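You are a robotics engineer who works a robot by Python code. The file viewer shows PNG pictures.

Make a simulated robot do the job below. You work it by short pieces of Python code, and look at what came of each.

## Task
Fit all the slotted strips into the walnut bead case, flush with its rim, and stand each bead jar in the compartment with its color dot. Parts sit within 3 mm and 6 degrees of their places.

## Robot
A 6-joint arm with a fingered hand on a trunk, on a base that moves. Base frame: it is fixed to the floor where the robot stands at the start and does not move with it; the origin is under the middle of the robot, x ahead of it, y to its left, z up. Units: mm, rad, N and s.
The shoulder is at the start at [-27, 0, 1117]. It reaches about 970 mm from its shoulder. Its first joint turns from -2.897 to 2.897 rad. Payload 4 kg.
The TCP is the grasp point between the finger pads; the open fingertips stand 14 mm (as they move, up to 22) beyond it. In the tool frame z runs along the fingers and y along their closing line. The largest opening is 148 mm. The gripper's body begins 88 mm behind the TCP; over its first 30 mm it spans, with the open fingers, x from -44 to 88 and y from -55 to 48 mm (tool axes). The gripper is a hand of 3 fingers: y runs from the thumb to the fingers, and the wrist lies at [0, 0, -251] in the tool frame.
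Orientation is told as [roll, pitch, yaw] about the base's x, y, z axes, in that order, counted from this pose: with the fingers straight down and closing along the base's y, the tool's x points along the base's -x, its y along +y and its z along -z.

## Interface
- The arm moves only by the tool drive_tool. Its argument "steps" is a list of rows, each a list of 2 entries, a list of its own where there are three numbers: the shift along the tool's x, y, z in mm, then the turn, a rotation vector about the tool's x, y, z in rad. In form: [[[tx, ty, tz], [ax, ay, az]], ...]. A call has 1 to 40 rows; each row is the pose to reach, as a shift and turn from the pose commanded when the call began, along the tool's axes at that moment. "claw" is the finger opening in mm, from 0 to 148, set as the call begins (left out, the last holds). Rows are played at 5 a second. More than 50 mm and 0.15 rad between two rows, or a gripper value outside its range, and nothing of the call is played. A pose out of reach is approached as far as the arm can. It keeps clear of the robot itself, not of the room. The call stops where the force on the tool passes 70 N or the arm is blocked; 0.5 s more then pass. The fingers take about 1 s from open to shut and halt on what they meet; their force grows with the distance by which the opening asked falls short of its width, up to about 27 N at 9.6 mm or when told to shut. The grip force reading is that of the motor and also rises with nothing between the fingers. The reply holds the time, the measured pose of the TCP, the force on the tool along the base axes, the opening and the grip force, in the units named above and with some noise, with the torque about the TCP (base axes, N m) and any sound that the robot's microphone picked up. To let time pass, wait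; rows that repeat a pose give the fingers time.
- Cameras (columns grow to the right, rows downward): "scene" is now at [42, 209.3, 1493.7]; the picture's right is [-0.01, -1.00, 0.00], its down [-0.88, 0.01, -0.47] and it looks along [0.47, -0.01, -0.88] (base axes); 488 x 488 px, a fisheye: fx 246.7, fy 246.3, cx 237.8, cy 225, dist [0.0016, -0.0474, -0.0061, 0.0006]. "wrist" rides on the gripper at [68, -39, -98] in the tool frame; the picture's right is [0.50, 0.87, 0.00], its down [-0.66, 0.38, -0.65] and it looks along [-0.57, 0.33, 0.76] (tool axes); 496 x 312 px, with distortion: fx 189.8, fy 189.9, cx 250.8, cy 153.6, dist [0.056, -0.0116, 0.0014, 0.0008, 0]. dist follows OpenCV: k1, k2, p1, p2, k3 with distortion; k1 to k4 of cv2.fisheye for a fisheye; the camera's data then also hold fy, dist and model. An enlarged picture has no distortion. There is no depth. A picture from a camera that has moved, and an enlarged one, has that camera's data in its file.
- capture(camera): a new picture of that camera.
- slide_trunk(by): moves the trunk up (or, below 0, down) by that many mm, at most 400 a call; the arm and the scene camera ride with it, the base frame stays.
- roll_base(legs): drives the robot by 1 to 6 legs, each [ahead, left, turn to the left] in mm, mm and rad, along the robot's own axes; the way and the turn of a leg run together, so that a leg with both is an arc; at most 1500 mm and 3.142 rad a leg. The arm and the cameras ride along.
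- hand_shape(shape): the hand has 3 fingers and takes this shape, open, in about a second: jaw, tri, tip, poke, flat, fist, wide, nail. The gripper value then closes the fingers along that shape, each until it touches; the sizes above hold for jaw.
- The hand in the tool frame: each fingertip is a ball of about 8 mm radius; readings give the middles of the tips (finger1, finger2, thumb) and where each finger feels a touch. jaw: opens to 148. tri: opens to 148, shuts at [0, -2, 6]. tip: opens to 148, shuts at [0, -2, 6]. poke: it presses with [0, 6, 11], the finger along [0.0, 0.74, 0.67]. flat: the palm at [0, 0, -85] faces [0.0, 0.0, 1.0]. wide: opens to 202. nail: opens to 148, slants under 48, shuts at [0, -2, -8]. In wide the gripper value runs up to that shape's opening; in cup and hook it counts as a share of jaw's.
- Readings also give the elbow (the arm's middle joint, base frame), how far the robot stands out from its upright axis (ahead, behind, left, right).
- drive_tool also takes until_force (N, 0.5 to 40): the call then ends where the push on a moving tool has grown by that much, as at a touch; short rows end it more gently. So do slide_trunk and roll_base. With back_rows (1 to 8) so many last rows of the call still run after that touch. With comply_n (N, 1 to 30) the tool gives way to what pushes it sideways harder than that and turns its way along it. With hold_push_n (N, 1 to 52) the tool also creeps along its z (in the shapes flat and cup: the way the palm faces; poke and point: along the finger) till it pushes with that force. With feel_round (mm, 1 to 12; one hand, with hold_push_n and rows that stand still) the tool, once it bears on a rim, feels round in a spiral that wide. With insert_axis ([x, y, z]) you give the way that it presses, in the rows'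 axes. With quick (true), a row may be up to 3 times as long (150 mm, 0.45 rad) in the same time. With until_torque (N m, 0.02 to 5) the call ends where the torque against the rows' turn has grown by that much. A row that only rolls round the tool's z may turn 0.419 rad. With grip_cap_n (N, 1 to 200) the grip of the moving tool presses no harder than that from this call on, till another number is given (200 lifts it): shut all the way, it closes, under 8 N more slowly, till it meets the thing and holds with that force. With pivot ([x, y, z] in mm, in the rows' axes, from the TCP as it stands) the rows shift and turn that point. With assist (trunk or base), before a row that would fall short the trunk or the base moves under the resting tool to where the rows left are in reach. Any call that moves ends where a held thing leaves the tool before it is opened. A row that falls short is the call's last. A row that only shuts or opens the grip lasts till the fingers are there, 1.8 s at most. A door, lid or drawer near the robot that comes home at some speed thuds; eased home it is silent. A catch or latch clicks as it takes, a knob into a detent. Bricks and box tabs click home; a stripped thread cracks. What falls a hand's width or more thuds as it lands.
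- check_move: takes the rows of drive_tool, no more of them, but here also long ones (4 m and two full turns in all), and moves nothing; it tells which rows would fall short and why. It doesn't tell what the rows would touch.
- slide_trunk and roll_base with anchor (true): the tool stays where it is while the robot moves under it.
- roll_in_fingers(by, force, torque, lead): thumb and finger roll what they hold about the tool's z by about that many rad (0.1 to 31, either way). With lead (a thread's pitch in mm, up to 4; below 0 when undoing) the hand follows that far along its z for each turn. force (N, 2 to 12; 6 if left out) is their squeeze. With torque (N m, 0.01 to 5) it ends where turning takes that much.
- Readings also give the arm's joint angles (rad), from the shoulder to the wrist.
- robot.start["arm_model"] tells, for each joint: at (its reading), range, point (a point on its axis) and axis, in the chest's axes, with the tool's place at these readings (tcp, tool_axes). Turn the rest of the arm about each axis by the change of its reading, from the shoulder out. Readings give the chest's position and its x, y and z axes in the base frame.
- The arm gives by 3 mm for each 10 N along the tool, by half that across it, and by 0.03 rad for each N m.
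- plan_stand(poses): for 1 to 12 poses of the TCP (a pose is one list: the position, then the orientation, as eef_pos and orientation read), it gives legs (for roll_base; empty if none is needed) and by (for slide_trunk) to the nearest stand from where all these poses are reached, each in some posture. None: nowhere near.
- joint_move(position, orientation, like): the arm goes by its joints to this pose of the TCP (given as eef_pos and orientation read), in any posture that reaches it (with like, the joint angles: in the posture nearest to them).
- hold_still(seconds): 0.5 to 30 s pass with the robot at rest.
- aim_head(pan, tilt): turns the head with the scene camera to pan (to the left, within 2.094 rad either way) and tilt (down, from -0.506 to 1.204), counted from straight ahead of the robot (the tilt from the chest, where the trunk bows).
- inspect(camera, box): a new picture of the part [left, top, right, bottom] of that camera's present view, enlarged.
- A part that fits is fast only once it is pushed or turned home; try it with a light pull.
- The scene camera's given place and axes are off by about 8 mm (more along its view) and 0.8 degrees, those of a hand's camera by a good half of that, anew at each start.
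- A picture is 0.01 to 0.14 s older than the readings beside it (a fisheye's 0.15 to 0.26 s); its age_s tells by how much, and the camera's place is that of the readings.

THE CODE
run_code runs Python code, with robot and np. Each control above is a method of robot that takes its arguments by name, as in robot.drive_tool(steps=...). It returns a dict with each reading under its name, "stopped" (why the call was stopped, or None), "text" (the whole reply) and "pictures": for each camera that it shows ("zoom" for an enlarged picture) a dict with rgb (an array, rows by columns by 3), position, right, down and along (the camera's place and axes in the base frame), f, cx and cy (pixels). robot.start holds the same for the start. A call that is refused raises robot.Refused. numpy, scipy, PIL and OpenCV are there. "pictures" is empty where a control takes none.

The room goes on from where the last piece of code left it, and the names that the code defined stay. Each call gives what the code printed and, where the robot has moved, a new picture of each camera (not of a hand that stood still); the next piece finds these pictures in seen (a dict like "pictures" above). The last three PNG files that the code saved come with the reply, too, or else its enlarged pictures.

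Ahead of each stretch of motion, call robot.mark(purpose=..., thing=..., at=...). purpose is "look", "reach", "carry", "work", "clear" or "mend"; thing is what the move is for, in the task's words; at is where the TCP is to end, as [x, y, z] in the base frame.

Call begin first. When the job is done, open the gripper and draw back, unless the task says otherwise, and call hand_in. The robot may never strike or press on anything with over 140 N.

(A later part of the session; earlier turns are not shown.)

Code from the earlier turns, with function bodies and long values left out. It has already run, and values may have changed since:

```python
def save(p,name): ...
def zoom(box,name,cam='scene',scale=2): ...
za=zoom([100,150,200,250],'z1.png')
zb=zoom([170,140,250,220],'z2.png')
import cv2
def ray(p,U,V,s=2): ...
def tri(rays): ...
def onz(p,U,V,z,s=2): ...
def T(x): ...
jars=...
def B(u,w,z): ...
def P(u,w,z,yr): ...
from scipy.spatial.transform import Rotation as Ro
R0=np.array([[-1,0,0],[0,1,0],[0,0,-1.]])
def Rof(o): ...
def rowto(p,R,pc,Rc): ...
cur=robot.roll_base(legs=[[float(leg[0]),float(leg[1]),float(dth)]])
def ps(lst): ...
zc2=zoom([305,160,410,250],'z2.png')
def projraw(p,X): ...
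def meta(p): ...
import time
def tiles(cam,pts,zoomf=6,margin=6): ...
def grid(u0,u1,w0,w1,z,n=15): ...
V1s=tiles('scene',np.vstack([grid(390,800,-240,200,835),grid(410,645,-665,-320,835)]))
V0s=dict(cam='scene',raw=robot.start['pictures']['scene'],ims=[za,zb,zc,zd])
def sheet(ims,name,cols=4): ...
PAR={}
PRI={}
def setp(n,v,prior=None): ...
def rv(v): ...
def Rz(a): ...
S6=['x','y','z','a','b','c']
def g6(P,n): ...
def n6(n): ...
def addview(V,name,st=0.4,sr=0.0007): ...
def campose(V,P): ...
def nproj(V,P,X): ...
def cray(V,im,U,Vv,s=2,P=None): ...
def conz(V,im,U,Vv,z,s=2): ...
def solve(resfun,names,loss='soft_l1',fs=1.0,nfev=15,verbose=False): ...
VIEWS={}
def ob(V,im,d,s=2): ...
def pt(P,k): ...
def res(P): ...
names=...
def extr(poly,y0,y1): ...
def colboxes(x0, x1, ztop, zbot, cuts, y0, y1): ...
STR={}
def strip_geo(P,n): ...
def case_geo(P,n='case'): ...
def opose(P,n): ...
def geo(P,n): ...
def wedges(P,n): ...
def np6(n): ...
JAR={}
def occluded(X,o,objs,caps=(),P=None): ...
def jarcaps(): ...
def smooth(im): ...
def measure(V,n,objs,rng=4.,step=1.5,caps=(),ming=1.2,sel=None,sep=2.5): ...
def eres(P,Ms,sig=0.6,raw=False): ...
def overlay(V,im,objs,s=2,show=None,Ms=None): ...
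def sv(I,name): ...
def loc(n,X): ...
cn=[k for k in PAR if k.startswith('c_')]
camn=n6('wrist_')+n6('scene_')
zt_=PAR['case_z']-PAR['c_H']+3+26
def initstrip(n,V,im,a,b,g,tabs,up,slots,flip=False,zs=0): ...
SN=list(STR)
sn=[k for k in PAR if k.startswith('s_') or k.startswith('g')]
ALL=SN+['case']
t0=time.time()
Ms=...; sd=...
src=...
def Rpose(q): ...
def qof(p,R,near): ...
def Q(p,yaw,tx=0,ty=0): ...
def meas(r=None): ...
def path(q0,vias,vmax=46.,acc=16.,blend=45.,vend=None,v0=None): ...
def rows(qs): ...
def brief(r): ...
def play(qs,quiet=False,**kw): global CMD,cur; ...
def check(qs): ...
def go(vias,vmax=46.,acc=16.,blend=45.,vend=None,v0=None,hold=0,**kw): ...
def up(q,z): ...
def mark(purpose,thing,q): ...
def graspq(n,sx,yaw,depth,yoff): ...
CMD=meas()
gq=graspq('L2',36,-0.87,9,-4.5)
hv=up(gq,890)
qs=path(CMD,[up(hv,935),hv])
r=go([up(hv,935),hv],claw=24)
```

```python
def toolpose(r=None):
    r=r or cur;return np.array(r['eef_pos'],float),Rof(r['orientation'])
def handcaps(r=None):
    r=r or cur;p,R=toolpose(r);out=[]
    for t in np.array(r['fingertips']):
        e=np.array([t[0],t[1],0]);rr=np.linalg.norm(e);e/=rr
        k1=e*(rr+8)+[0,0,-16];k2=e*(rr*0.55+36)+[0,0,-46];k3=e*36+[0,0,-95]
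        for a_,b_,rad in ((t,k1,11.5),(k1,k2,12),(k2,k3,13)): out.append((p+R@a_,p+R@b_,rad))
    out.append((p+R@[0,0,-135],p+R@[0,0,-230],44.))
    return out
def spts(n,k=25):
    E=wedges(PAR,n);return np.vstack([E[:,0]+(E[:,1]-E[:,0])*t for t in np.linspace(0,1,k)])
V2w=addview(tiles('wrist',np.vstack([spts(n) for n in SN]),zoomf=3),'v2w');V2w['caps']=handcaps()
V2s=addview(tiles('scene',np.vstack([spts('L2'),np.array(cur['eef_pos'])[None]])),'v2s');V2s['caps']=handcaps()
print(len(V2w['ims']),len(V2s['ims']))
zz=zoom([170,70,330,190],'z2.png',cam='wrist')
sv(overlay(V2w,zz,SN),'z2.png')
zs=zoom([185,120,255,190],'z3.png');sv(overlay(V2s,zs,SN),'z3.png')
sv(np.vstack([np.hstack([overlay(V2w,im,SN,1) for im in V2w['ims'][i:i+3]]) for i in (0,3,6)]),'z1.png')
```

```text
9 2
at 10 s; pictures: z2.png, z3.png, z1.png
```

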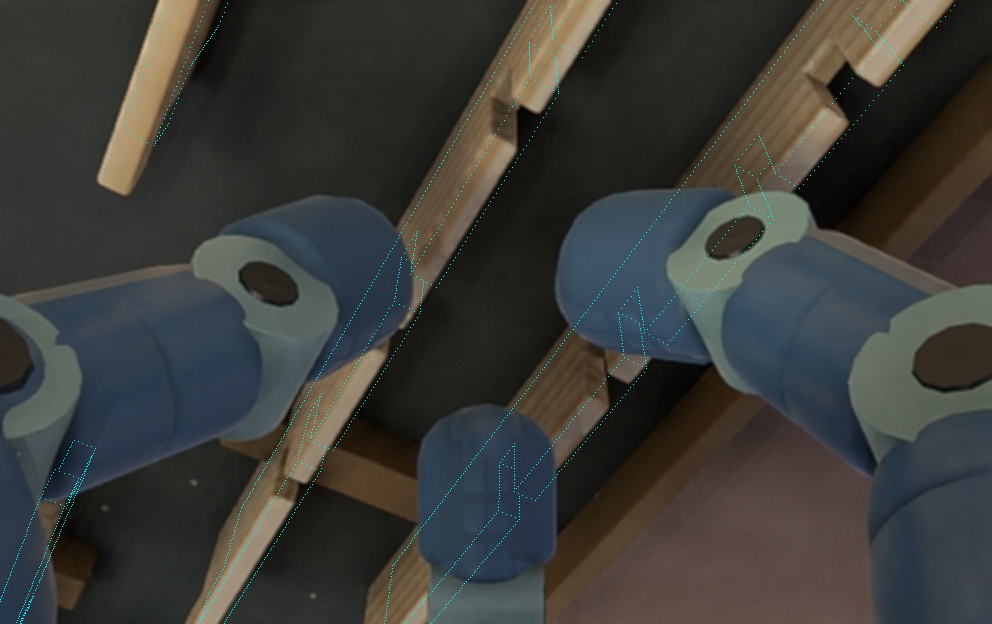

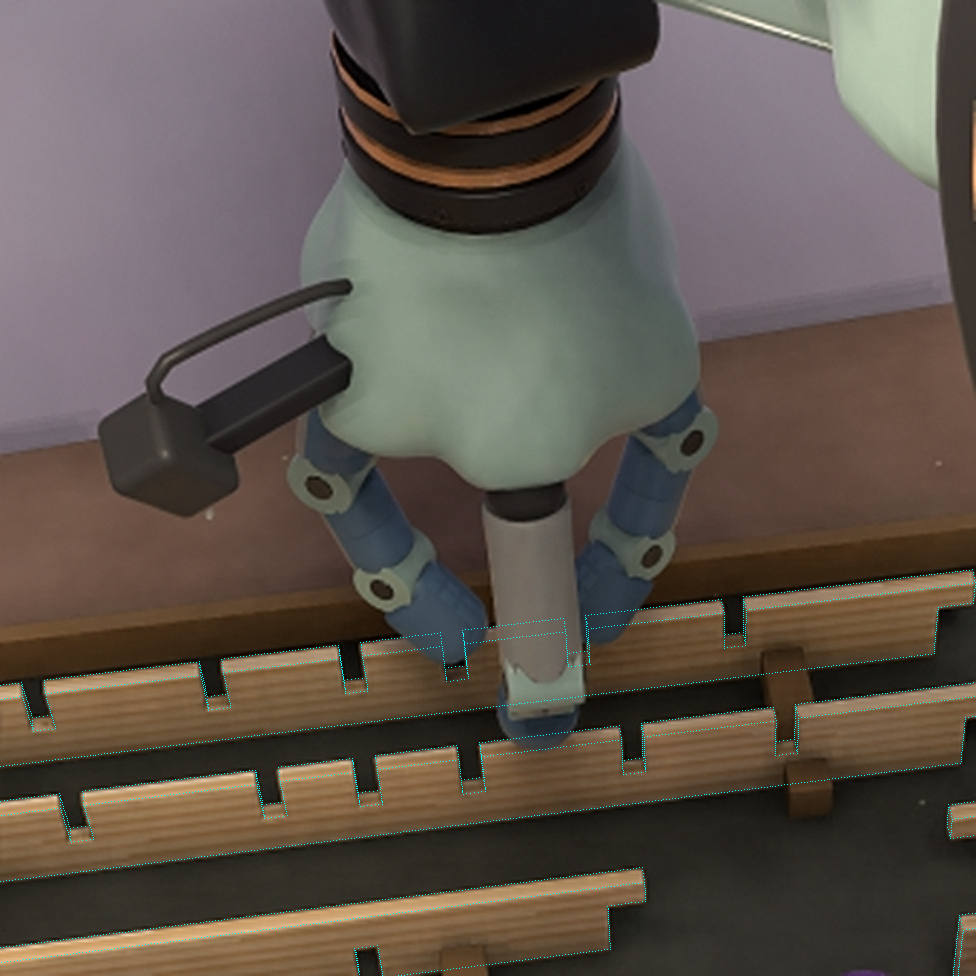

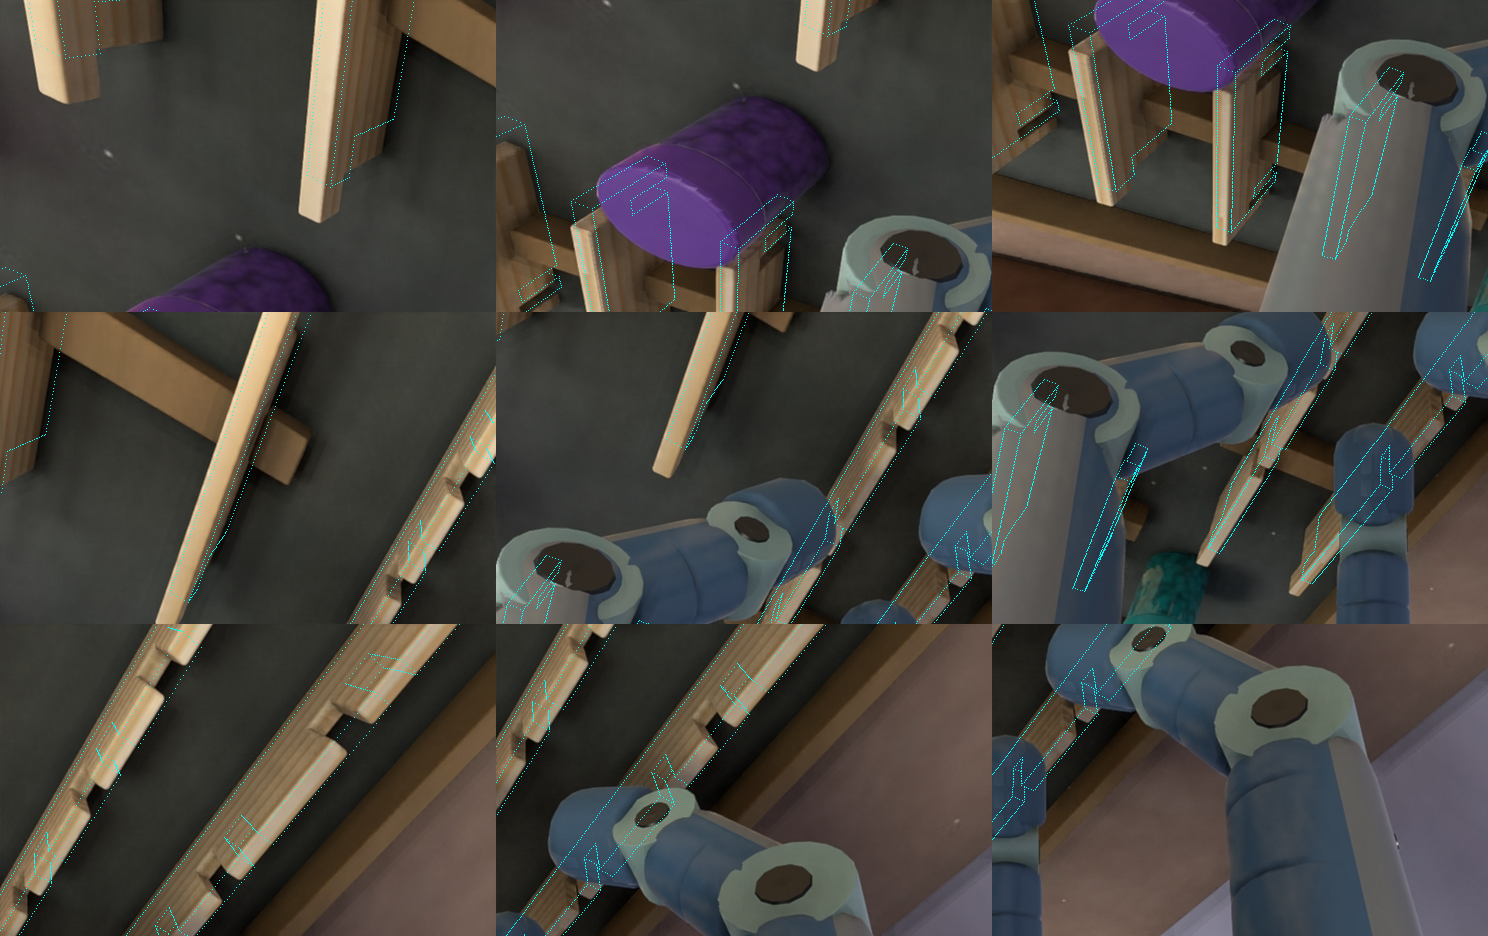

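```python
def mob(V,im,n,X,U,Vv,s=1): return (V,n,np.array(X,float),np.array([((U+.5)/s-.5-im['cx'])/im['f'],((Vv+.5)/s-.5-im['cy'])/im['f']]),im['f'])
def mres(P,mo,sig=1.5):
    out=[]
    for V,n,X,q,f in mo:
        p,R=opose(P,n);out.append((nproj(V,P,(p+R@X)[None])[0][0]-q)*f/sig)
    return np.concatenate(out)
I=V2w['ims']
mo=[mob(V2w,I[4],'C1',[104.55,0,0],167,160),mob(V2w,I[0],'C2',[-104.55,0,0],319,218),mob(V2w,I[0],'C3',[104.55,0,0],55,99),
    mob(V2w,I[5],'L2',[159.6,0,0],212,250),mob(V2w,I[5],'L1',[-159.6,0,0],303,281),mob(V2w,I[2],'S4',[-37.6,0,0],114,203),mob(V2w,I[2],'S3',[42.8,0,0],229,243)]
keep={k:PRI.pop(k) for k in n6('v2w')}
solve(lambda P:mres(P,mo),n6('v2w'),loss=None,nfev=30);print(mres(PAR,mo,1).round(1),[round(PAR[k],4) for k in n6('v2w')])
for rng in (5,3):
    M2=[m for m in (measure(V2w,n,ALL,rng,caps=jarcaps()) for n in SN) if m]
    solve(lambda P:eres(P,M2,1.0),n6('v2w'),loss='cauchy');print(np.median(abs(eres(PAR,M2,raw=True))),[round(PAR[k],4) for k in n6('v2w')])
PRI.update(keep)
M2s=[m for m in (measure(V2s,n,ALL,2.5,caps=jarcaps()) for n in SN) if m]
Ms=Ms+M2+M2s
nm=camn+sum([n6(v) for v in VIEWS],[])+sum([np6(n) for n in ALL],[])+[k for k in PAR if k.startswith('s_')]
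sd=solve(lambda P:eres(P,Ms,1.5),nm,loss='cauchy',nfev=12)
def rep():
    print([(v,sum(len(m['t']) for m in Ms if m['V']['name']==v),round(float(np.median(abs(eres(PAR,[m for m in Ms if m['V']['name']==v],raw=True)))),2)) for v in VIEWS if any(m['V']['name']==v for m in Ms)])
    for n in ['wrist_','scene_']+list(VIEWS): print(n,np.array([PAR[k] for k in n6(n)]),np.array([sd.get(k,0) for k in n6(n)]))
rep()
for n in ALL: print(n,np.array([PAR[k] for k in np6(n)]))
print({k:round(PAR[k],2) for k in PAR if k.startswith('s_')},sd['case_z'],sd['case_x'])
sv(overlay(V2w,zz,SN),'z2.png')
```

```text
[ 2.1  1.5 -4.   0.1  1.9 -1.   0.   0.3  0.2 -1.5  0.2  0.7 -0.5 -0.1] [3.5358, -6.3851, -6.5987, -0.0024, 0.0089, 0.0012]
0.47637714485104343 [5.0495, -6.1836, -5.6866, -0.0001, 0.0042, -0.0008]
0.43620610417330885 [5.5988, -6.8382, -5.3012, -0.0026, 0.0019, -0.0015]
[('v0s', 2671, 0.18), ('v0w', 1150, 0.23), ('v1s', 2504, 0.17), ('v1w', 1788, 0.23), ('v2w', 674, 0.28), ('v2s', 1131, 0.14)]
wrist_ [ 2.1939  0.493  -2.0893 -0.0006 -0.0035  0.0019] [0.6221 1.618  1.8568 0.0007 0.0009 0.001 ]
scene_ [-1.428   6.6851  1.5278 -0.0003  0.0047  0.0119] [0.8918 1.281  2.1801 0.0007 0.0008 0.0011]
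v0s [ 0.1624  0.2198 -0.1194 -0.      0.0002 -0.    ] [0.3323 0.3486 0.304  0.0005 0.0005 0.0004]
v0w [-0.6327 -0.3    -0.0009  0.0007 -0.0003  0.0001] [0.3182 0.3246 0.2999 0.0006 0.0005 0.0005]
v1s [-0.029   0.0786 -0.233   0.     -0.0001  0.0001] [0.3227 0.3261 0.2861 0.0005 0.0005 0.0004]
v1w [ 0.2196  0.344  -0.1756 -0.0007 -0.0008  0.001 ] [0.3549 0.3167 0.2927 0.0006 0.0005 0.0005]
v2w [ 0.4613 -0.0332  0.1306 -0.      0.001  -0.001 ] [0.3702 0.353  0.3373 0.0006 0.0006 0.0005]
v2s [-0.141  -0.2631  0.3605  0.     -0.0001  0.0001] [0.3474 0.3346 0.3183 0.0005 0.0005 0.0005]
L1 [549.5926 523.1122 850.3699   2.2591  -0.008    0.    ]
L2 [518.7281 497.7421 850.3317  -0.8823  -0.       0.0001]
C1 [449.7542 505.7831 850.2835  -0.883    0.0089  -0.    ]
C2 [412.6187 475.2786 850.2148   2.2587  -0.005    0.0004]
C3 [375.5145 444.724  850.2172  -0.8834   0.0065   0.0005]
S1 [599.0485 336.902  850.2618  -0.8813   0.0072   0.    ]
S2 [571.2861 314.0256 850.1734   2.2597  -0.0052  -0.    ]
S3 [543.3449 291.0417 850.3264  -0.882    0.0074  -0.0002]
S4 [515.5822 268.0878 850.1948   2.2597  -0.0031   0.0001]
S5 [487.7215 245.1547 850.0957  -0.8829   0.0026  -0.0001]
case [699.6943  -1.0964 852.3723  -0.8465  -0.0001   0.    ]
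{'s_t': 4.81, 's_h': 27.14, 's_tl': 10.06, 's_th': 8.15, 's_sw': 6.12, 's_du': 14.23, 's_dd': 12.94} 2.4370524610169793 0.49447505451744617
at 10 s; pictures: z2.png
```

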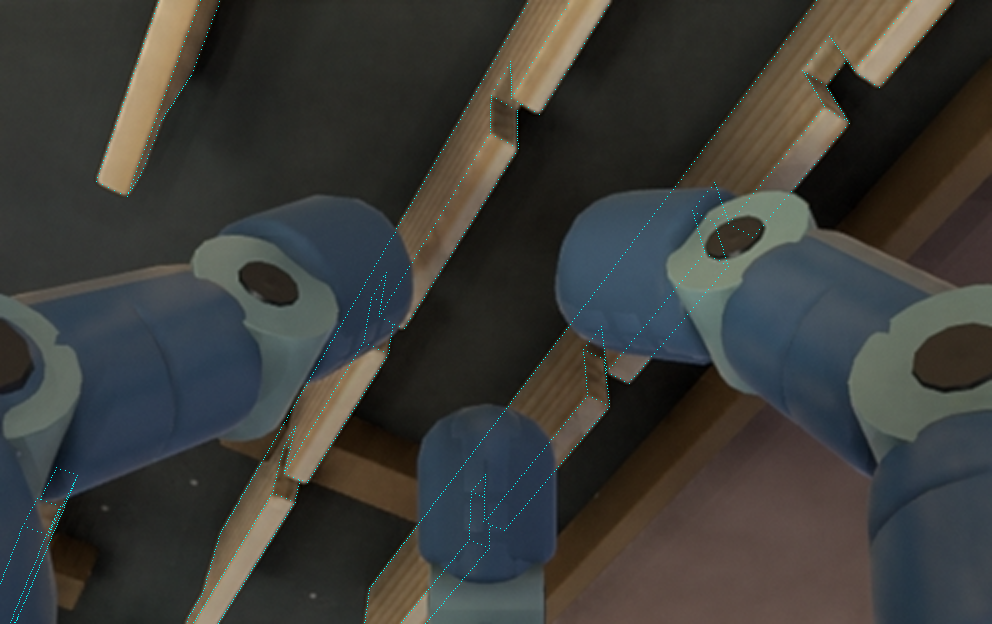

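```python
def drawtips(I,V,im,s=2,r=None,rad=8):
    r=r or cur;p,R=toolpose(r);o,_=campose(V,PAR)
    for t in np.array(r['fingertips']):
        c=p+R@t;d=c-o;d/=np.linalg.norm(d);e1=np.cross(d,[0,0,1.]);e1/=np.linalg.norm(e1);e2=np.cross(d,e1)
        an=np.linspace(0,2*np.pi,120);X=np.vstack([c+rad*(np.outer(np.cos(an),e1)+np.outer(np.sin(an),e2)),c])
        u=(nproj(V,PAR,X)[0]*im['f']+[im['cx'],im['cy']]+.5)*s-.5
        for a_,b_ in np.round(u).astype(int): cv2.circle(I,(int(a_),int(b_)),1,(255,255,0),-1)
    return I
def big(im,s=2): return cv2.resize(im['rgb'].astype(np.uint8),None,fx=s,fy=s,interpolation=cv2.INTER_CUBIC)
sv(drawtips(big(zz),V2w,zz),'z1.png')
zs2=zoom([202,145,242,185],'z2.png');sv(drawtips(big(zs2),V2s,zs2),'z2.png')
sv(drawtips(drawtips(big(zc2),V1s,zc2,r=dict(eef_pos=[583.9,25.8,1079.1],orientation=[0.001,0.001,0.558],fingertips=robot.start['fingertips'])),V1s,zc2),'z3.png')
```

```text
at 10 s; pictures: z1.png, z2.png, z3.png
```

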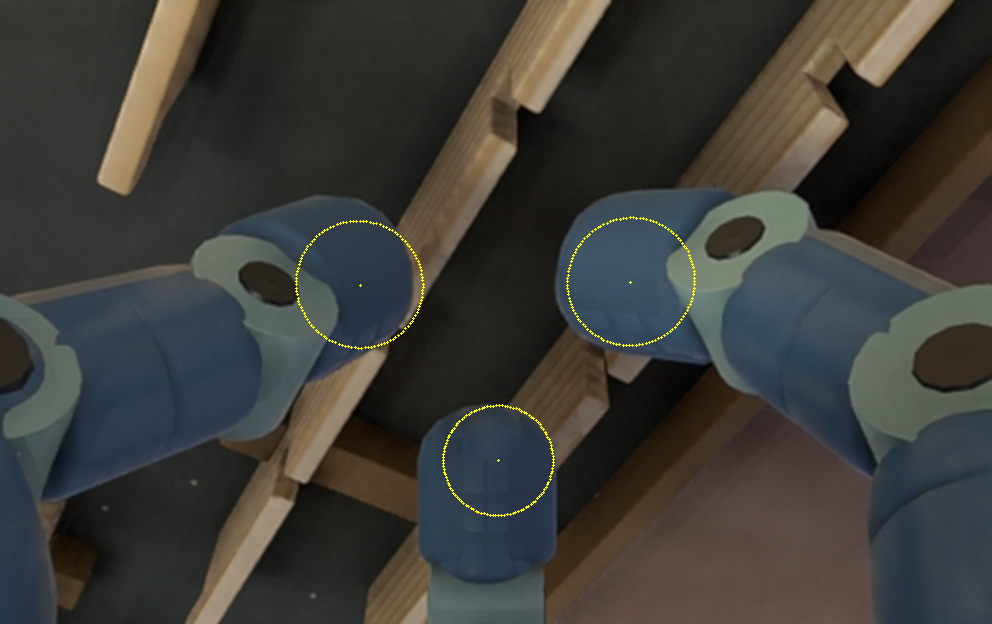

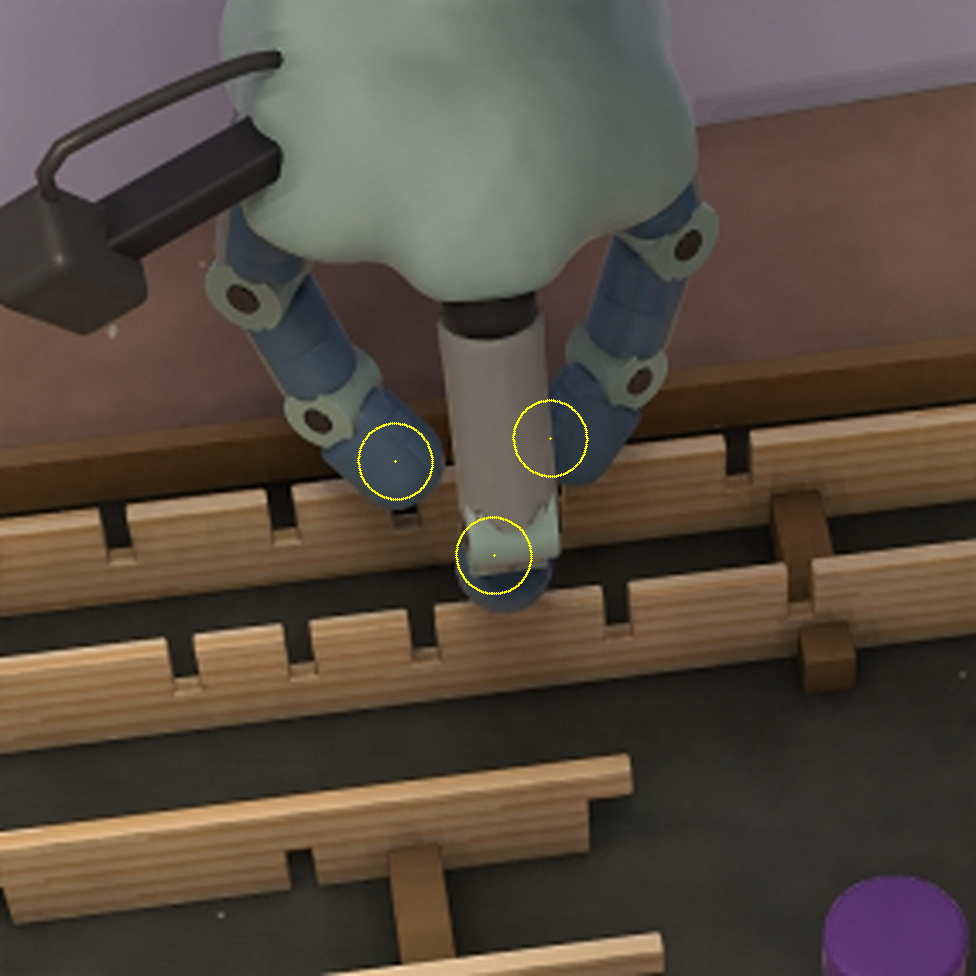

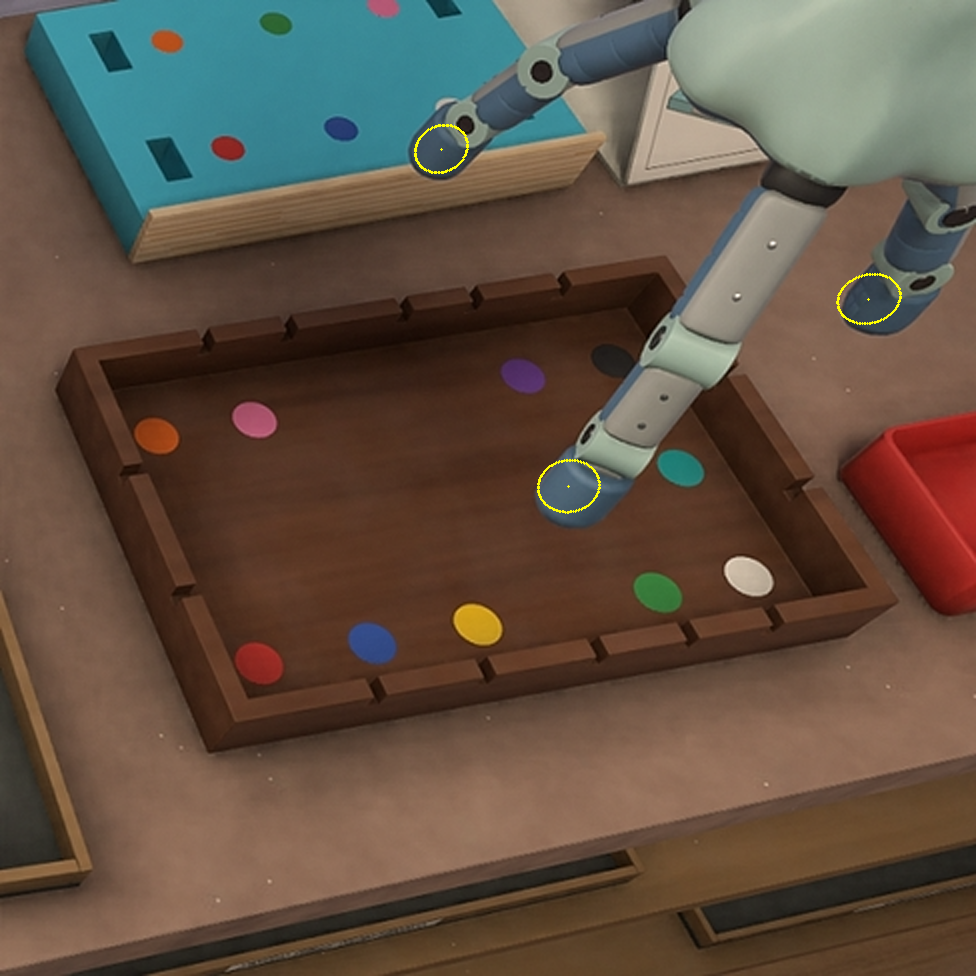

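```python
TP={'v0w':(np.array(robot.start['eef_pos']),Rof(robot.start['orientation'])),'v1w':(np.array([583.9,25.8,1079.1]),Rof([0.001,0.001,0.558])),'v2w':toolpose()}
for k,(p,R) in TP.items(): print(R.T@(VIEWS[k]['p']-p),Ro.from_matrix(R.T@VIEWS[k]['R']).as_rotvec())
pct=np.mean([R.T@(VIEWS[k]['p']-p) for k,(p,R) in TP.items()],0)
Rct=Ro.from_matrix([R.T@VIEWS[k]['R'] for k,(p,R) in TP.items()]).mean().as_matrix()
def camintool(P):
    t,r=g6(P,'wrist_');return pct+Rct@t,Rct@rv(r)
def toolvis(V,P=None):
    P=P or PAR;o,R=campose(V,P);a_,b_=camintool(P);Rt=R@b_.T;return o-Rt@a_,Rt
tipobs=[(np.array([17.05,9.85,6.2]),(620,282)),(np.array([-17.05,9.85,6.2]),(487,460)),(np.array([0,-19.7,6.2]),(347,284))]
def tres(P):
    a_,b_=camintool(P);out=[]
    for X,(U,Vv) in tipobs:
        c=(X-a_)@b_;out.append((c[:2]/c[2]*zz['f']+[zz['cx'],zz['cy']]-[(U+.5)/2-.5,(Vv+.5)/2-.5])/[1.0,3.])
    return np.concatenate(out)
for v in ('v0w','v1w','v2w'):
    for k in S6[:3]: PRI[v+k]=(0,0.9)
    for k in S6[3:]: PRI[v+k]=(0,0.002)
Ms=[m for m in (measure(V,n,ALL,2.5,caps=jarcaps()) for V in VIEWS.values() for n in ALL) if m]
sd=solve(lambda P:np.concatenate([eres(P,Ms,1.5),tres(P)]),nm,loss='soft_l1',nfev=10)
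rep();print(tres(PAR))
for n in ALL: print(n,np.array([PAR[k] for k in np6(n)]))
qv=qof(*toolvis(V2w),CMD[3]);print('vis',qv,'meas',meas(),'cmd',CMD)
gq=graspq('L2',36,-0.87,9,-4.5);print(gq)
```

```text
[ 68.1    -39.0008 -99.2391] [-0.6451 -0.3726  0.9999]
[ 70.3098 -40.2448 -98.47  ] [-0.645  -0.3738  0.9984]
[ 65.5563 -39.9115 -99.6292] [-0.6454 -0.3722  1.0018]
[('v0s', 2672, 0.18), ('v0w', 1150, 0.22), ('v1s', 2501, 0.17), ('v1w', 1778, 0.23), ('v2w', 687, 0.27), ('v2s', 1128, 0.13)]
wrist_ [ 2.7616  1.8147 -1.4785 -0.0006 -0.0024  0.0015] [0.2703 0.5328 1.0391 0.0013 0.0015 0.0016]
scene_ [-1.7327  5.7953  1.5908 -0.0001  0.0045  0.0114] [0.8165 0.7918 1.1838 0.0008 0.001  0.0014]
v0s [-0.0241  0.303  -0.205  -0.0001  0.     -0.    ] [0.348  0.341  0.2971 0.0005 0.0005 0.0004]
v0w [-1.3489 -0.2633 -0.0601  0.0008 -0.0007  0.0001] [0.5956 0.6384 0.5942 0.0013 0.0012 0.0012]
v1s [ 0.0974  0.0127 -0.1844  0.     -0.      0.0001] [0.3299 0.3232 0.2835 0.0005 0.0005 0.0004]
v1w [-0.672   0.0791 -0.3329 -0.0011 -0.0019  0.0008] [0.5719 0.6041 0.5694 0.0013 0.0012 0.0012]
v2w [ 0.7455 -0.6382 -0.5204  0.0009  0.0012 -0.0007] [0.5846 0.7055 0.6681 0.0014 0.0013 0.0012]
v2s [-0.0828 -0.2856  0.3982  0.0001  0.      0.0001] [0.3491 0.3329 0.3169 0.0005 0.0005 0.0005]
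[-0.5323  0.8577  0.1446 -0.141   1.7249  0.5599]
L1 [550.2853 523.9884 850.7958   2.2598  -0.0078   0.    ]
L2 [519.4205 498.5761 850.7628  -0.8816  -0.0002   0.0001]
C1 [450.4103 506.5749 850.7446  -0.8821   0.0087   0.0002]
C2 [413.3296 476.0561 850.6064   2.2593  -0.0049   0.0005]
C3 [376.2593 445.4751 850.6071  -0.8827   0.0065   0.0005]
S1 [599.8673 337.7786 850.6625  -0.8808   0.0074   0.    ]
S2 [572.1028 314.8832 850.5768   2.2602  -0.0064   0.    ]
S3 [544.2209 291.9344 850.619   -0.8812   0.006   -0.0001]
S4 [516.4721 268.9692 850.4529   2.2606  -0.0018   0.0001]
S5 [488.6075 246.0001 850.3607  -0.8823   0.0027  -0.0001]
case [700.6456  -0.1872 852.8348  -0.8461  -0.      -0.    ]
vis [543.3481 477.8781 889.7022  -0.8731   0.0028   0.0026] meas [542.5    478.7    889.3     -0.873    0.0009   0.0021] cmd [544.5182 477.3473 890.      -0.8717   0.       0.    ]
[545.7873 473.6554 847.7578  -0.8816   0.       0.    ]
at 10 s; pictures: none, as the robot has not moved
```

```python
pct=np.array([68.1,-39.3,-98.4])
sd=solve(lambda P:np.concatenate([eres(P,Ms,1.5),tres(P)]),nm,loss='soft_l1',nfev=6)
def toolnom(raw=None):
    raw=raw or robot.capture(camera='wrist')['pictures']['wrist']
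    M=np.stack([raw['right'],raw['down'],raw['along']],1);U,_,W=np.linalg.svd(M);R=U@W@Rct.T
    return qof(np.array(raw['position'])-R@pct,R,CMD[3])
qv=qof(*toolvis(V2w),CMD[3]);print('vis',qv,'\nnom',toolnom(),'\ncmd',CMD)
print([round(PAR[k],4) for k in n6('wrist_')],tres(PAR))
gq=graspq('L2',36,-0.87,9,-3.8);print(gq)
q=gq.copy();q[:4]+=(CMD-qv)[:4];print(q)
mark('reach','long slotted strip',q)
r=go([up(q,872),q],vmax=18,acc=8,blend=8,until_force=6)
print(toolnom())
zz=zoom([170,70,330,190],'z1.png',cam='wrist')
zs2=zoom([200,148,244,192],'z2.png')
```

```text
vis [543.2347 477.7283 890.4076  -0.873    0.0029   0.0025] 
nom [543.648  476.3754 890.5045  -0.8744   0.0021   0.0019] 
cmd [544.5182 477.3473 890.      -0.8717   0.       0.    ]
[2.3743, 2.1571, -1.7606, -0.0006, -0.0024, 0.0014] [-0.5162  0.8439 -0.0067 -0.0912  1.3875  0.5387]
[545.3269 473.0313 848.1892  -0.8813   0.       0.    ]
[546.6104 472.6502 847.7817  -0.8801   0.       0.    ]
t: 11.7 | eef_pos: [546.7, 471.6, 848.1] | orientation: [-0.003, 0.001, -0.879] | force: [0.0, -0.3, -0.3] | wrist_torque: [0.02, -0.03, 0.01] | grip_width: 23.4 | gripper_force: 0.0 | fingertips: [[17.0, 9.8, 6.4], [-17.2, 10.0, 5.5], [-0.7, -19.7, 6.8]] | joint angles: [-0.384, 0.962, 0.0, 1.059, -0.059, 0.993, 0.279] | joints allow a turn about the tool's z of: [2.618, -3.142]
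   meas-cmd [ 0.09 -1.05  0.32] [ 0.0011 -0.0011  0.0029]
[546.9589 470.8822 848.2012  -0.8801   0.0004   0.0012]
at 12 s; pictures: scene, wrist, z1.png, z2.png
```

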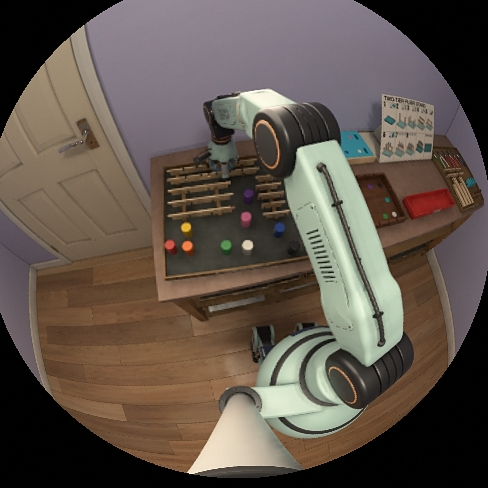

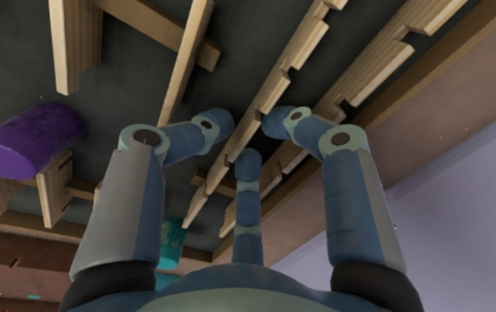

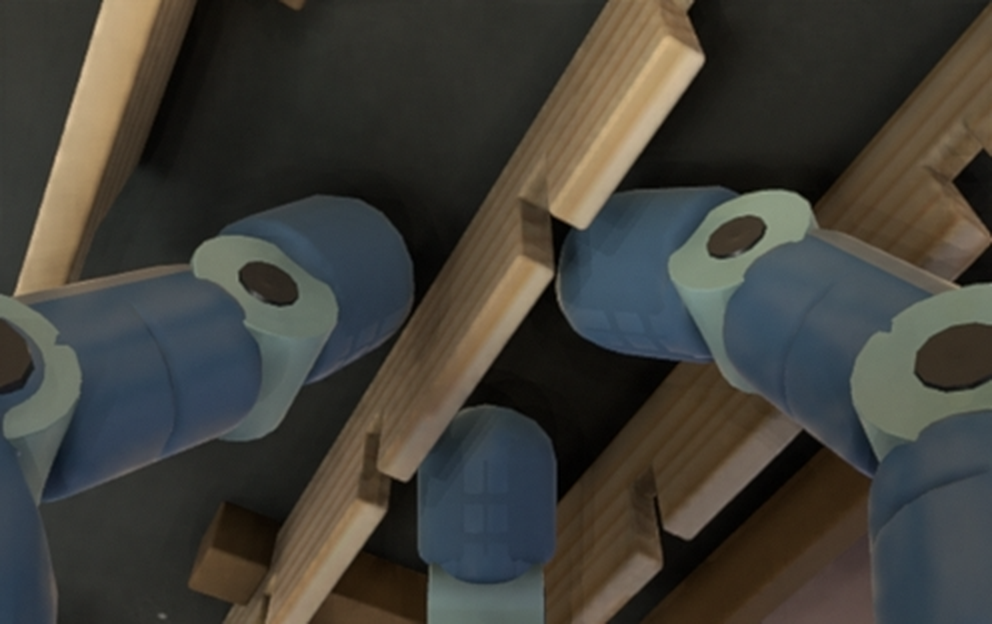

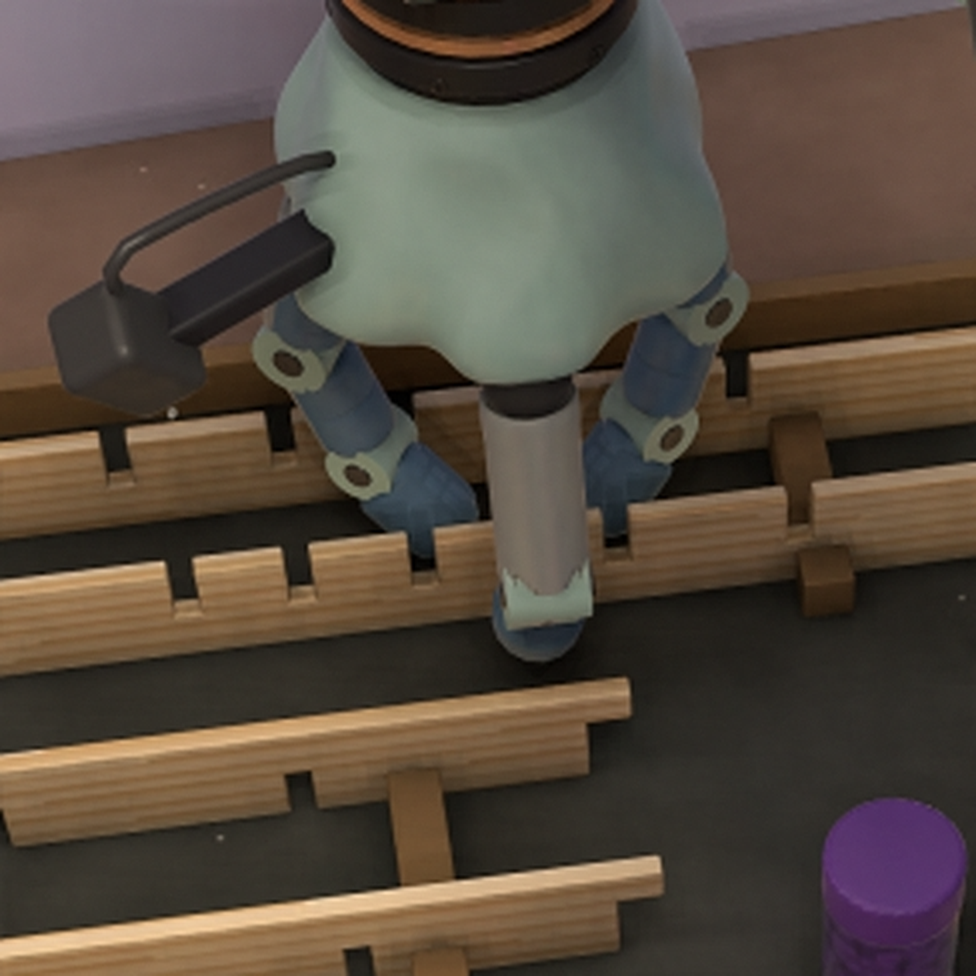

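```python
nv=[3]
def view(cam,pts,zoomf,st=None,sr=None):
    V=tiles(cam,pts,zoomf);name='v%d%s'%(nv[0],cam[0]);nv[0]+=1
    addview(V,name,st or (0.9 if cam=='wrist' else 0.4),sr or (0.002 if cam=='wrist' else 0.0007));V['caps']=handcaps();return V
def fitview(V,objs,rngs=(7,4,2.5),extra=[]):
    for rng in rngs:
        M=[m for m in (measure(V,n,ALL,rng,caps=jarcaps()) for n in objs) if m]
        solve(lambda P:eres(P,M,1.0),n6(V['name'])+extra,loss='cauchy',nfev=8)
    print(V['name'],sum(len(m['t']) for m in M),'med',round(float(np.median(abs(eres(PAR,M,raw=True)))),2),np.array([PAR[k] for k in n6(V['name'])]))
    return M
def intool(n,V):
    p,R=toolvis(V);po,Ro_=opose(PAR,n);return R.T@(po-p),R.T@Ro_
V3=view('wrist',np.vstack([spts(n) for n in ('L1','L2','C1','C2')]),2.5)
M3=fitview(V3,SN)
p_,R_=intool('L2',V3);print(p_,R_)
r=play([CMD],claw=0,grip_cap_n=18)
print(r['text'])
zz=zoom([170,70,330,190],'z1.png',cam='wrist')
zs2=zoom([200,148,244,192],'z2.png')
```

```text
v3w 551 med 0.48 [ 0.9351 -0.4558 -0.1373  0.0025 -0.0002  0.0011]
[37.647  -4.1347 -3.2468] [[-1.     -0.0002  0.0034]
 [-0.0002  1.     -0.0013]
 [-0.0034 -0.0013 -1.    ]]
t: 12.8 | eef_pos: [546.6, 471.7, 848.2] | orientation: [-0.003, 0.001, -0.879] | force: [0.9, 0.9, 0.1] | mean force: [-0.12, -0.02, -0.23] | wrist_torque: [0.01, -0.04, -0.01] | grip_width: 3.7 | gripper_force: 18.1 | fingertips: [[6.4, 4.4, 6.2], [-6.8, 4.9, 5.9], [-0.7, -13.7, 6.1]] | touch: [[4.1, -0.1, 5.2], [-3.7, 1.4, 6.0], [0.0, -6.4, 6.2]] | joint angles: [-0.384, 0.96, 0.0, 1.059, -0.059, 0.993, 0.279] | joints allow a turn about the tool's z of: [2.618, -3.142]
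   meas-cmd [-0.01 -0.95  0.42] [ 0.0011 -0.0011  0.0029]
t: 12.8
eef_pos: [546.6, 471.7, 848.2]
orientation: [-0.003, 0.001, -0.879]
force: [0.9, 0.9, 0.1]
mean force: [-0.12, -0.02, -0.23]
wrist_torque: [0.01, -0.04, -0.01]
grip_width: 3.7
gripper_force: 18.1
shape: jaw
fingertips: [[6.4, 4.4, 6.2], [-6.8, 4.9, 5.9], [-0.7, -13.7, 6.1]]
touch: [[4.1, -0.1, 5.2], [-3.7, 1.4, 6.0], [0.0, -6.4, 6.2]]
joint angles: [-0.384, 0.96, 0.0, 1.059, -0.059, 0.993, 0.279]
elbow: [370.6, 213.3, 1255.0]
joints allow a turn about the tool's z of: [2.618, -3.142]
trunk travel left (down, up): [-268.0, 49.0]
robot x, y, heading: [174.7, -43.6, 0.558]
stands out: [641.0, 283.0, 335.0, 260.0]
chest position: [132.0, -76.6, 1121.5]
chest axes: [[0.84, 0.5243, -0.1398], [-0.5295, 0.8483, 0.0], [0.1186, 0.074, 0.9902]]
head pan, tilt: [-0.01, 1.084]
stops so far: 1
at 13 s; pictures: scene, wrist, z1.png, z2.png
```

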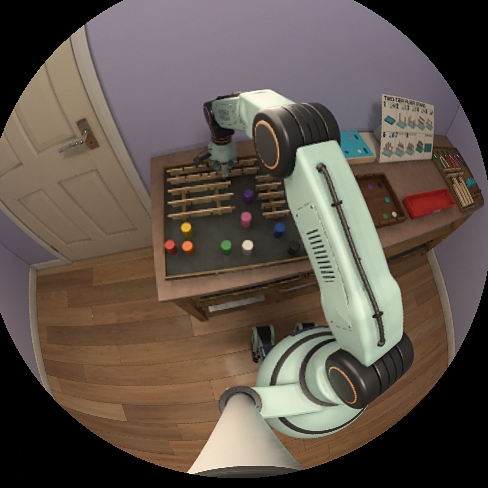

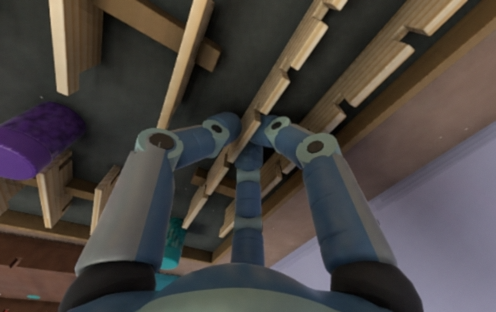

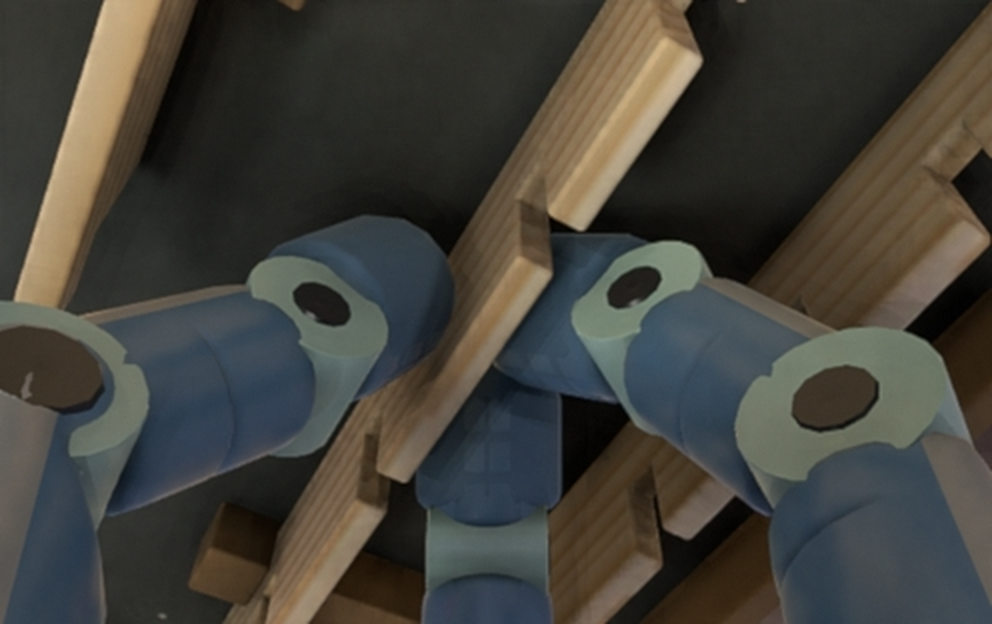

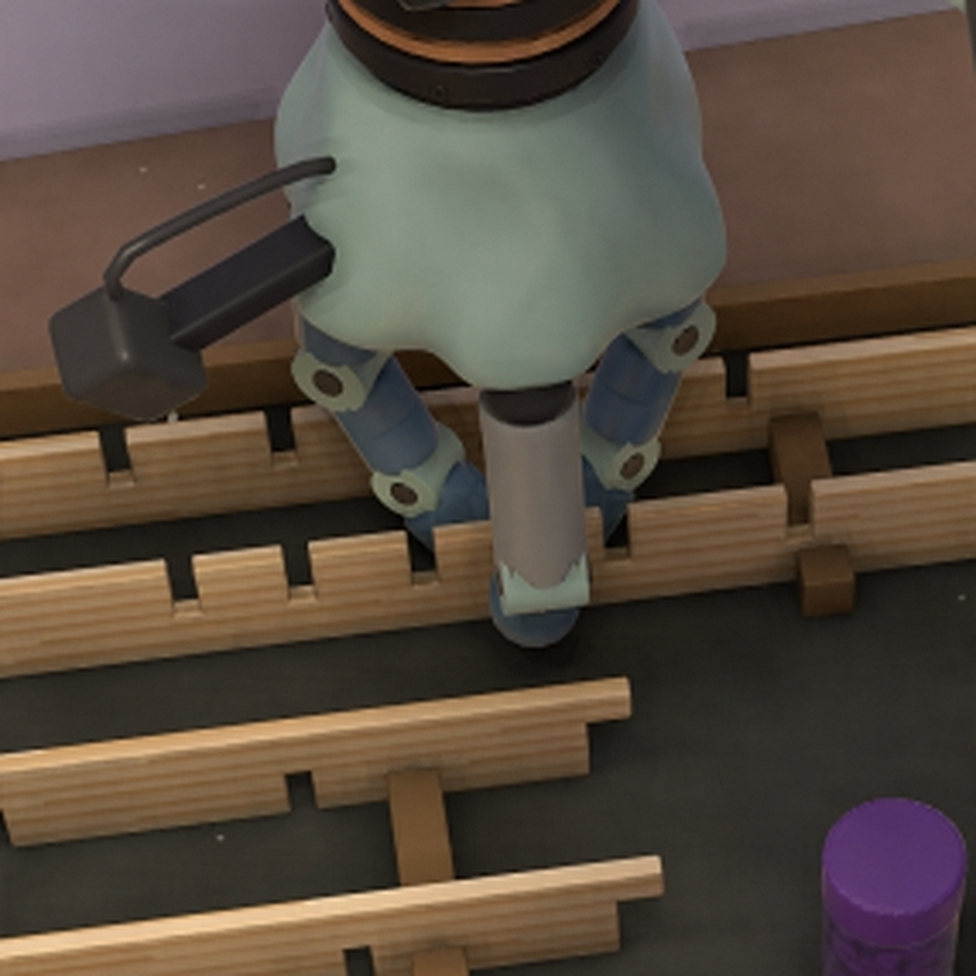

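```python
TGT={'L2':(0,-38,0),'L1':(0,30,0),'C1':(-92,0,np.pi/2),'C2':(14,0,np.pi/2),'C3':(100,0,np.pi/2),
     'S1':(-40,-66.8,np.pi/2),'S4':(58,-66.8,np.pi/2),'S2':(-48,62.85,-np.pi/2),'S5':(52,62.85,-np.pi/2),'S3':(-14,-4,np.pi/2)}
def tgtpose(n,h=0):
    p,R=opose(PAR,'case');x,y,a_=TGT[n];return p+R@[x,y,h],R@Rz(a_)
def toolfor(n,h,hand,near):
    po,Ro_=tgtpose(n,h);Rt=Ro_@hand[1].T;return qof(po-Rt@hand[0],Rt,near)
def setpose(n,p,R):
    q=qof(p,R@R0,PAR[n+'_yaw']);t=Rz(q[3]).T@[q[4],q[5],0]
    for k,v in zip(np6(n),[*p,q[3],t[0],t[1]]): PAR[k]=float(v)
HAND=(p_,R_)
hv=toolfor('L2',37,HAND,-0.85);hv[4:]=0;print(hv)
mark('carry','long slotted strip',toolfor('L2',0,HAND,-0.85))
r=go([up(CMD,925),up(hv,925),hv],blend=[42,25],acc=12,v0=7,vend=4)
print(toolnom(),CMD)
zz=zoom([170,70,330,190],'z1.png',cam='wrist')
zs2=zoom([300,150,410,260],'z2.png')
```

```text
[700.4462 -50.9494 886.8927  -0.8456   0.       0.    ]
t: 16.7 | eef_pos: [700.0, -51.5, 887.3] | orientation: [0.005, 0.002, -0.842] | force: [-0.4, 0.2, -0.4] | wrist_torque: [-0.01, 0.02, -0.01] | grip_width: 3.5 | gripper_force: 17.6 | fingertips: [[5.2, 4.1, 4.9], [-4.9, 3.7, 5.3], [0.4, -10.7, 5.9]] | touch: [-, -, [0.2, -6.1, 6.5]] | joint angles: [0.55, 0.621, 0.0, 1.662, 0.113, 0.742, -0.799] | joints allow a turn about the tool's z of: [3.665, -2.094]
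   meas-cmd [-0.45 -0.55  0.41] [ 0.0036  0.0048 -0.0024]
[700.1772 -52.6273 887.0069  -0.8429   0.0037  -0.0013] [700.4462 -50.9494 886.8927  -0.8456   0.       0.    ]
at 17 s; pictures: scene, wrist, z1.png, z2.png
```

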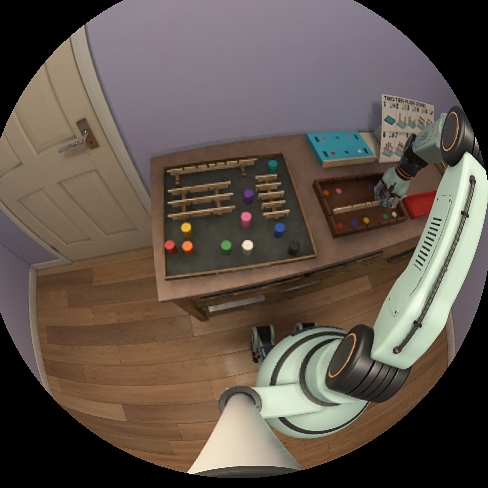

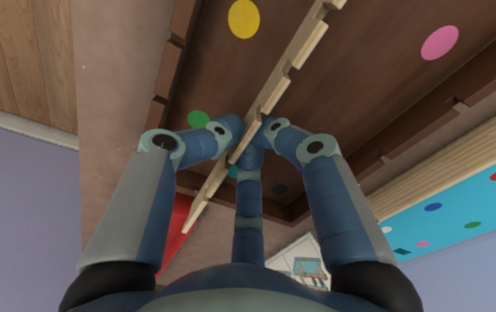

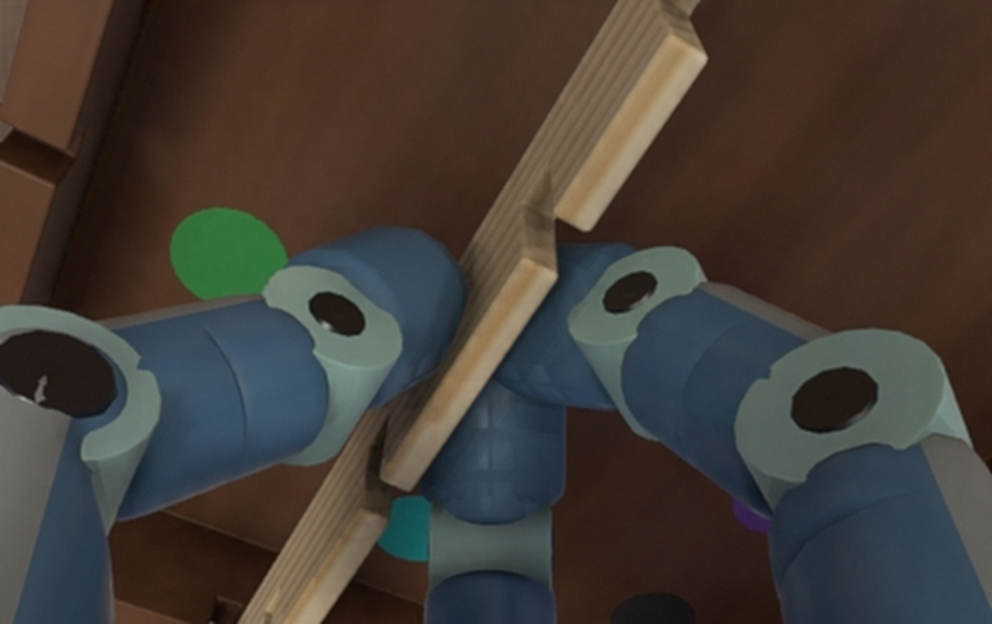

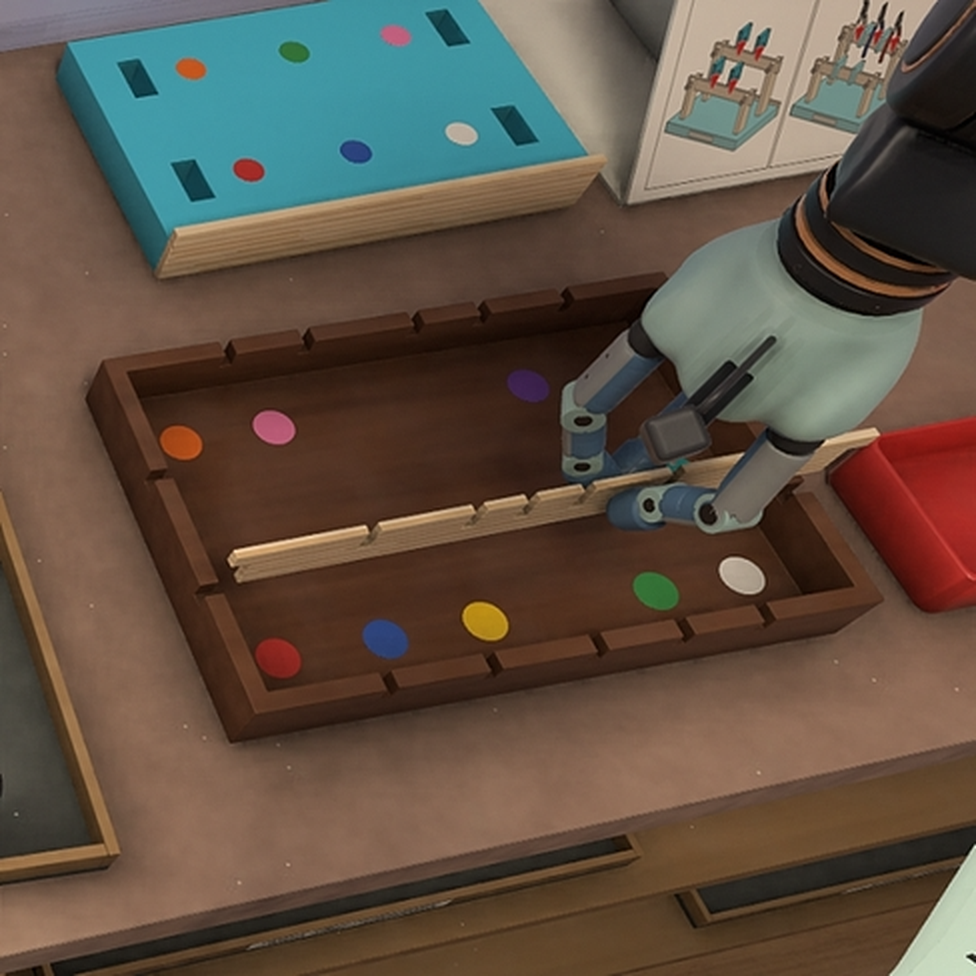

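```python
def casepts(): return spts('case',9)
def look(n,zw=2.5,others=[]):
    Vw=view('wrist',np.vstack([casepts(),spts(n)]),zw);Vs=view('scene',np.vstack([casepts(),spts(n)]),9)
    return Vw,Vs
def place_from_hand(n,qt,hand):
    R=Rpose(qt);setpose(n,qt[:3]+R@hand[0],R@hand[1])
place_from_hand('L2',toolnom(),HAND)
PRI.pop('L2_a');PRI.pop('L2_b')
Vw,Vs=look('L2');print(len(Vw['ims']),len(Vs['ims']),[round(i['f']) for i in Vs['ims']])
Mw=fitview(Vw,['case'],(10,6,3,2.5));Msn=fitview(Vs,['case'],(4,2.5))
zL=zoom([320,190,360,230],'z2.png');sv(overlay(Vs,zL,['case','L2']),'z2.png')
zR=zoom([375,175,415,215],'z3.png');sv(overlay(Vs,zR,['case','L2']),'z3.png')
zW=zoom([110,0,400,250],'z1.png',cam='wrist');sv(overlay(Vw,zW,['case','L2']),'z1.png')
```

```text
9 6 [1802, 1820, 1558, 1616, 1328, 1395]
v4w 283 med 0.23 [ 0.3328 -0.2562 -0.6103  0.001   0.0001  0.0007]
v5s 862 med 0.21 [ 0.1235 -0.2645  0.3909 -0.      0.0001 -0.    ]
at 17 s; pictures: z2.png, z3.png, z1.png
```

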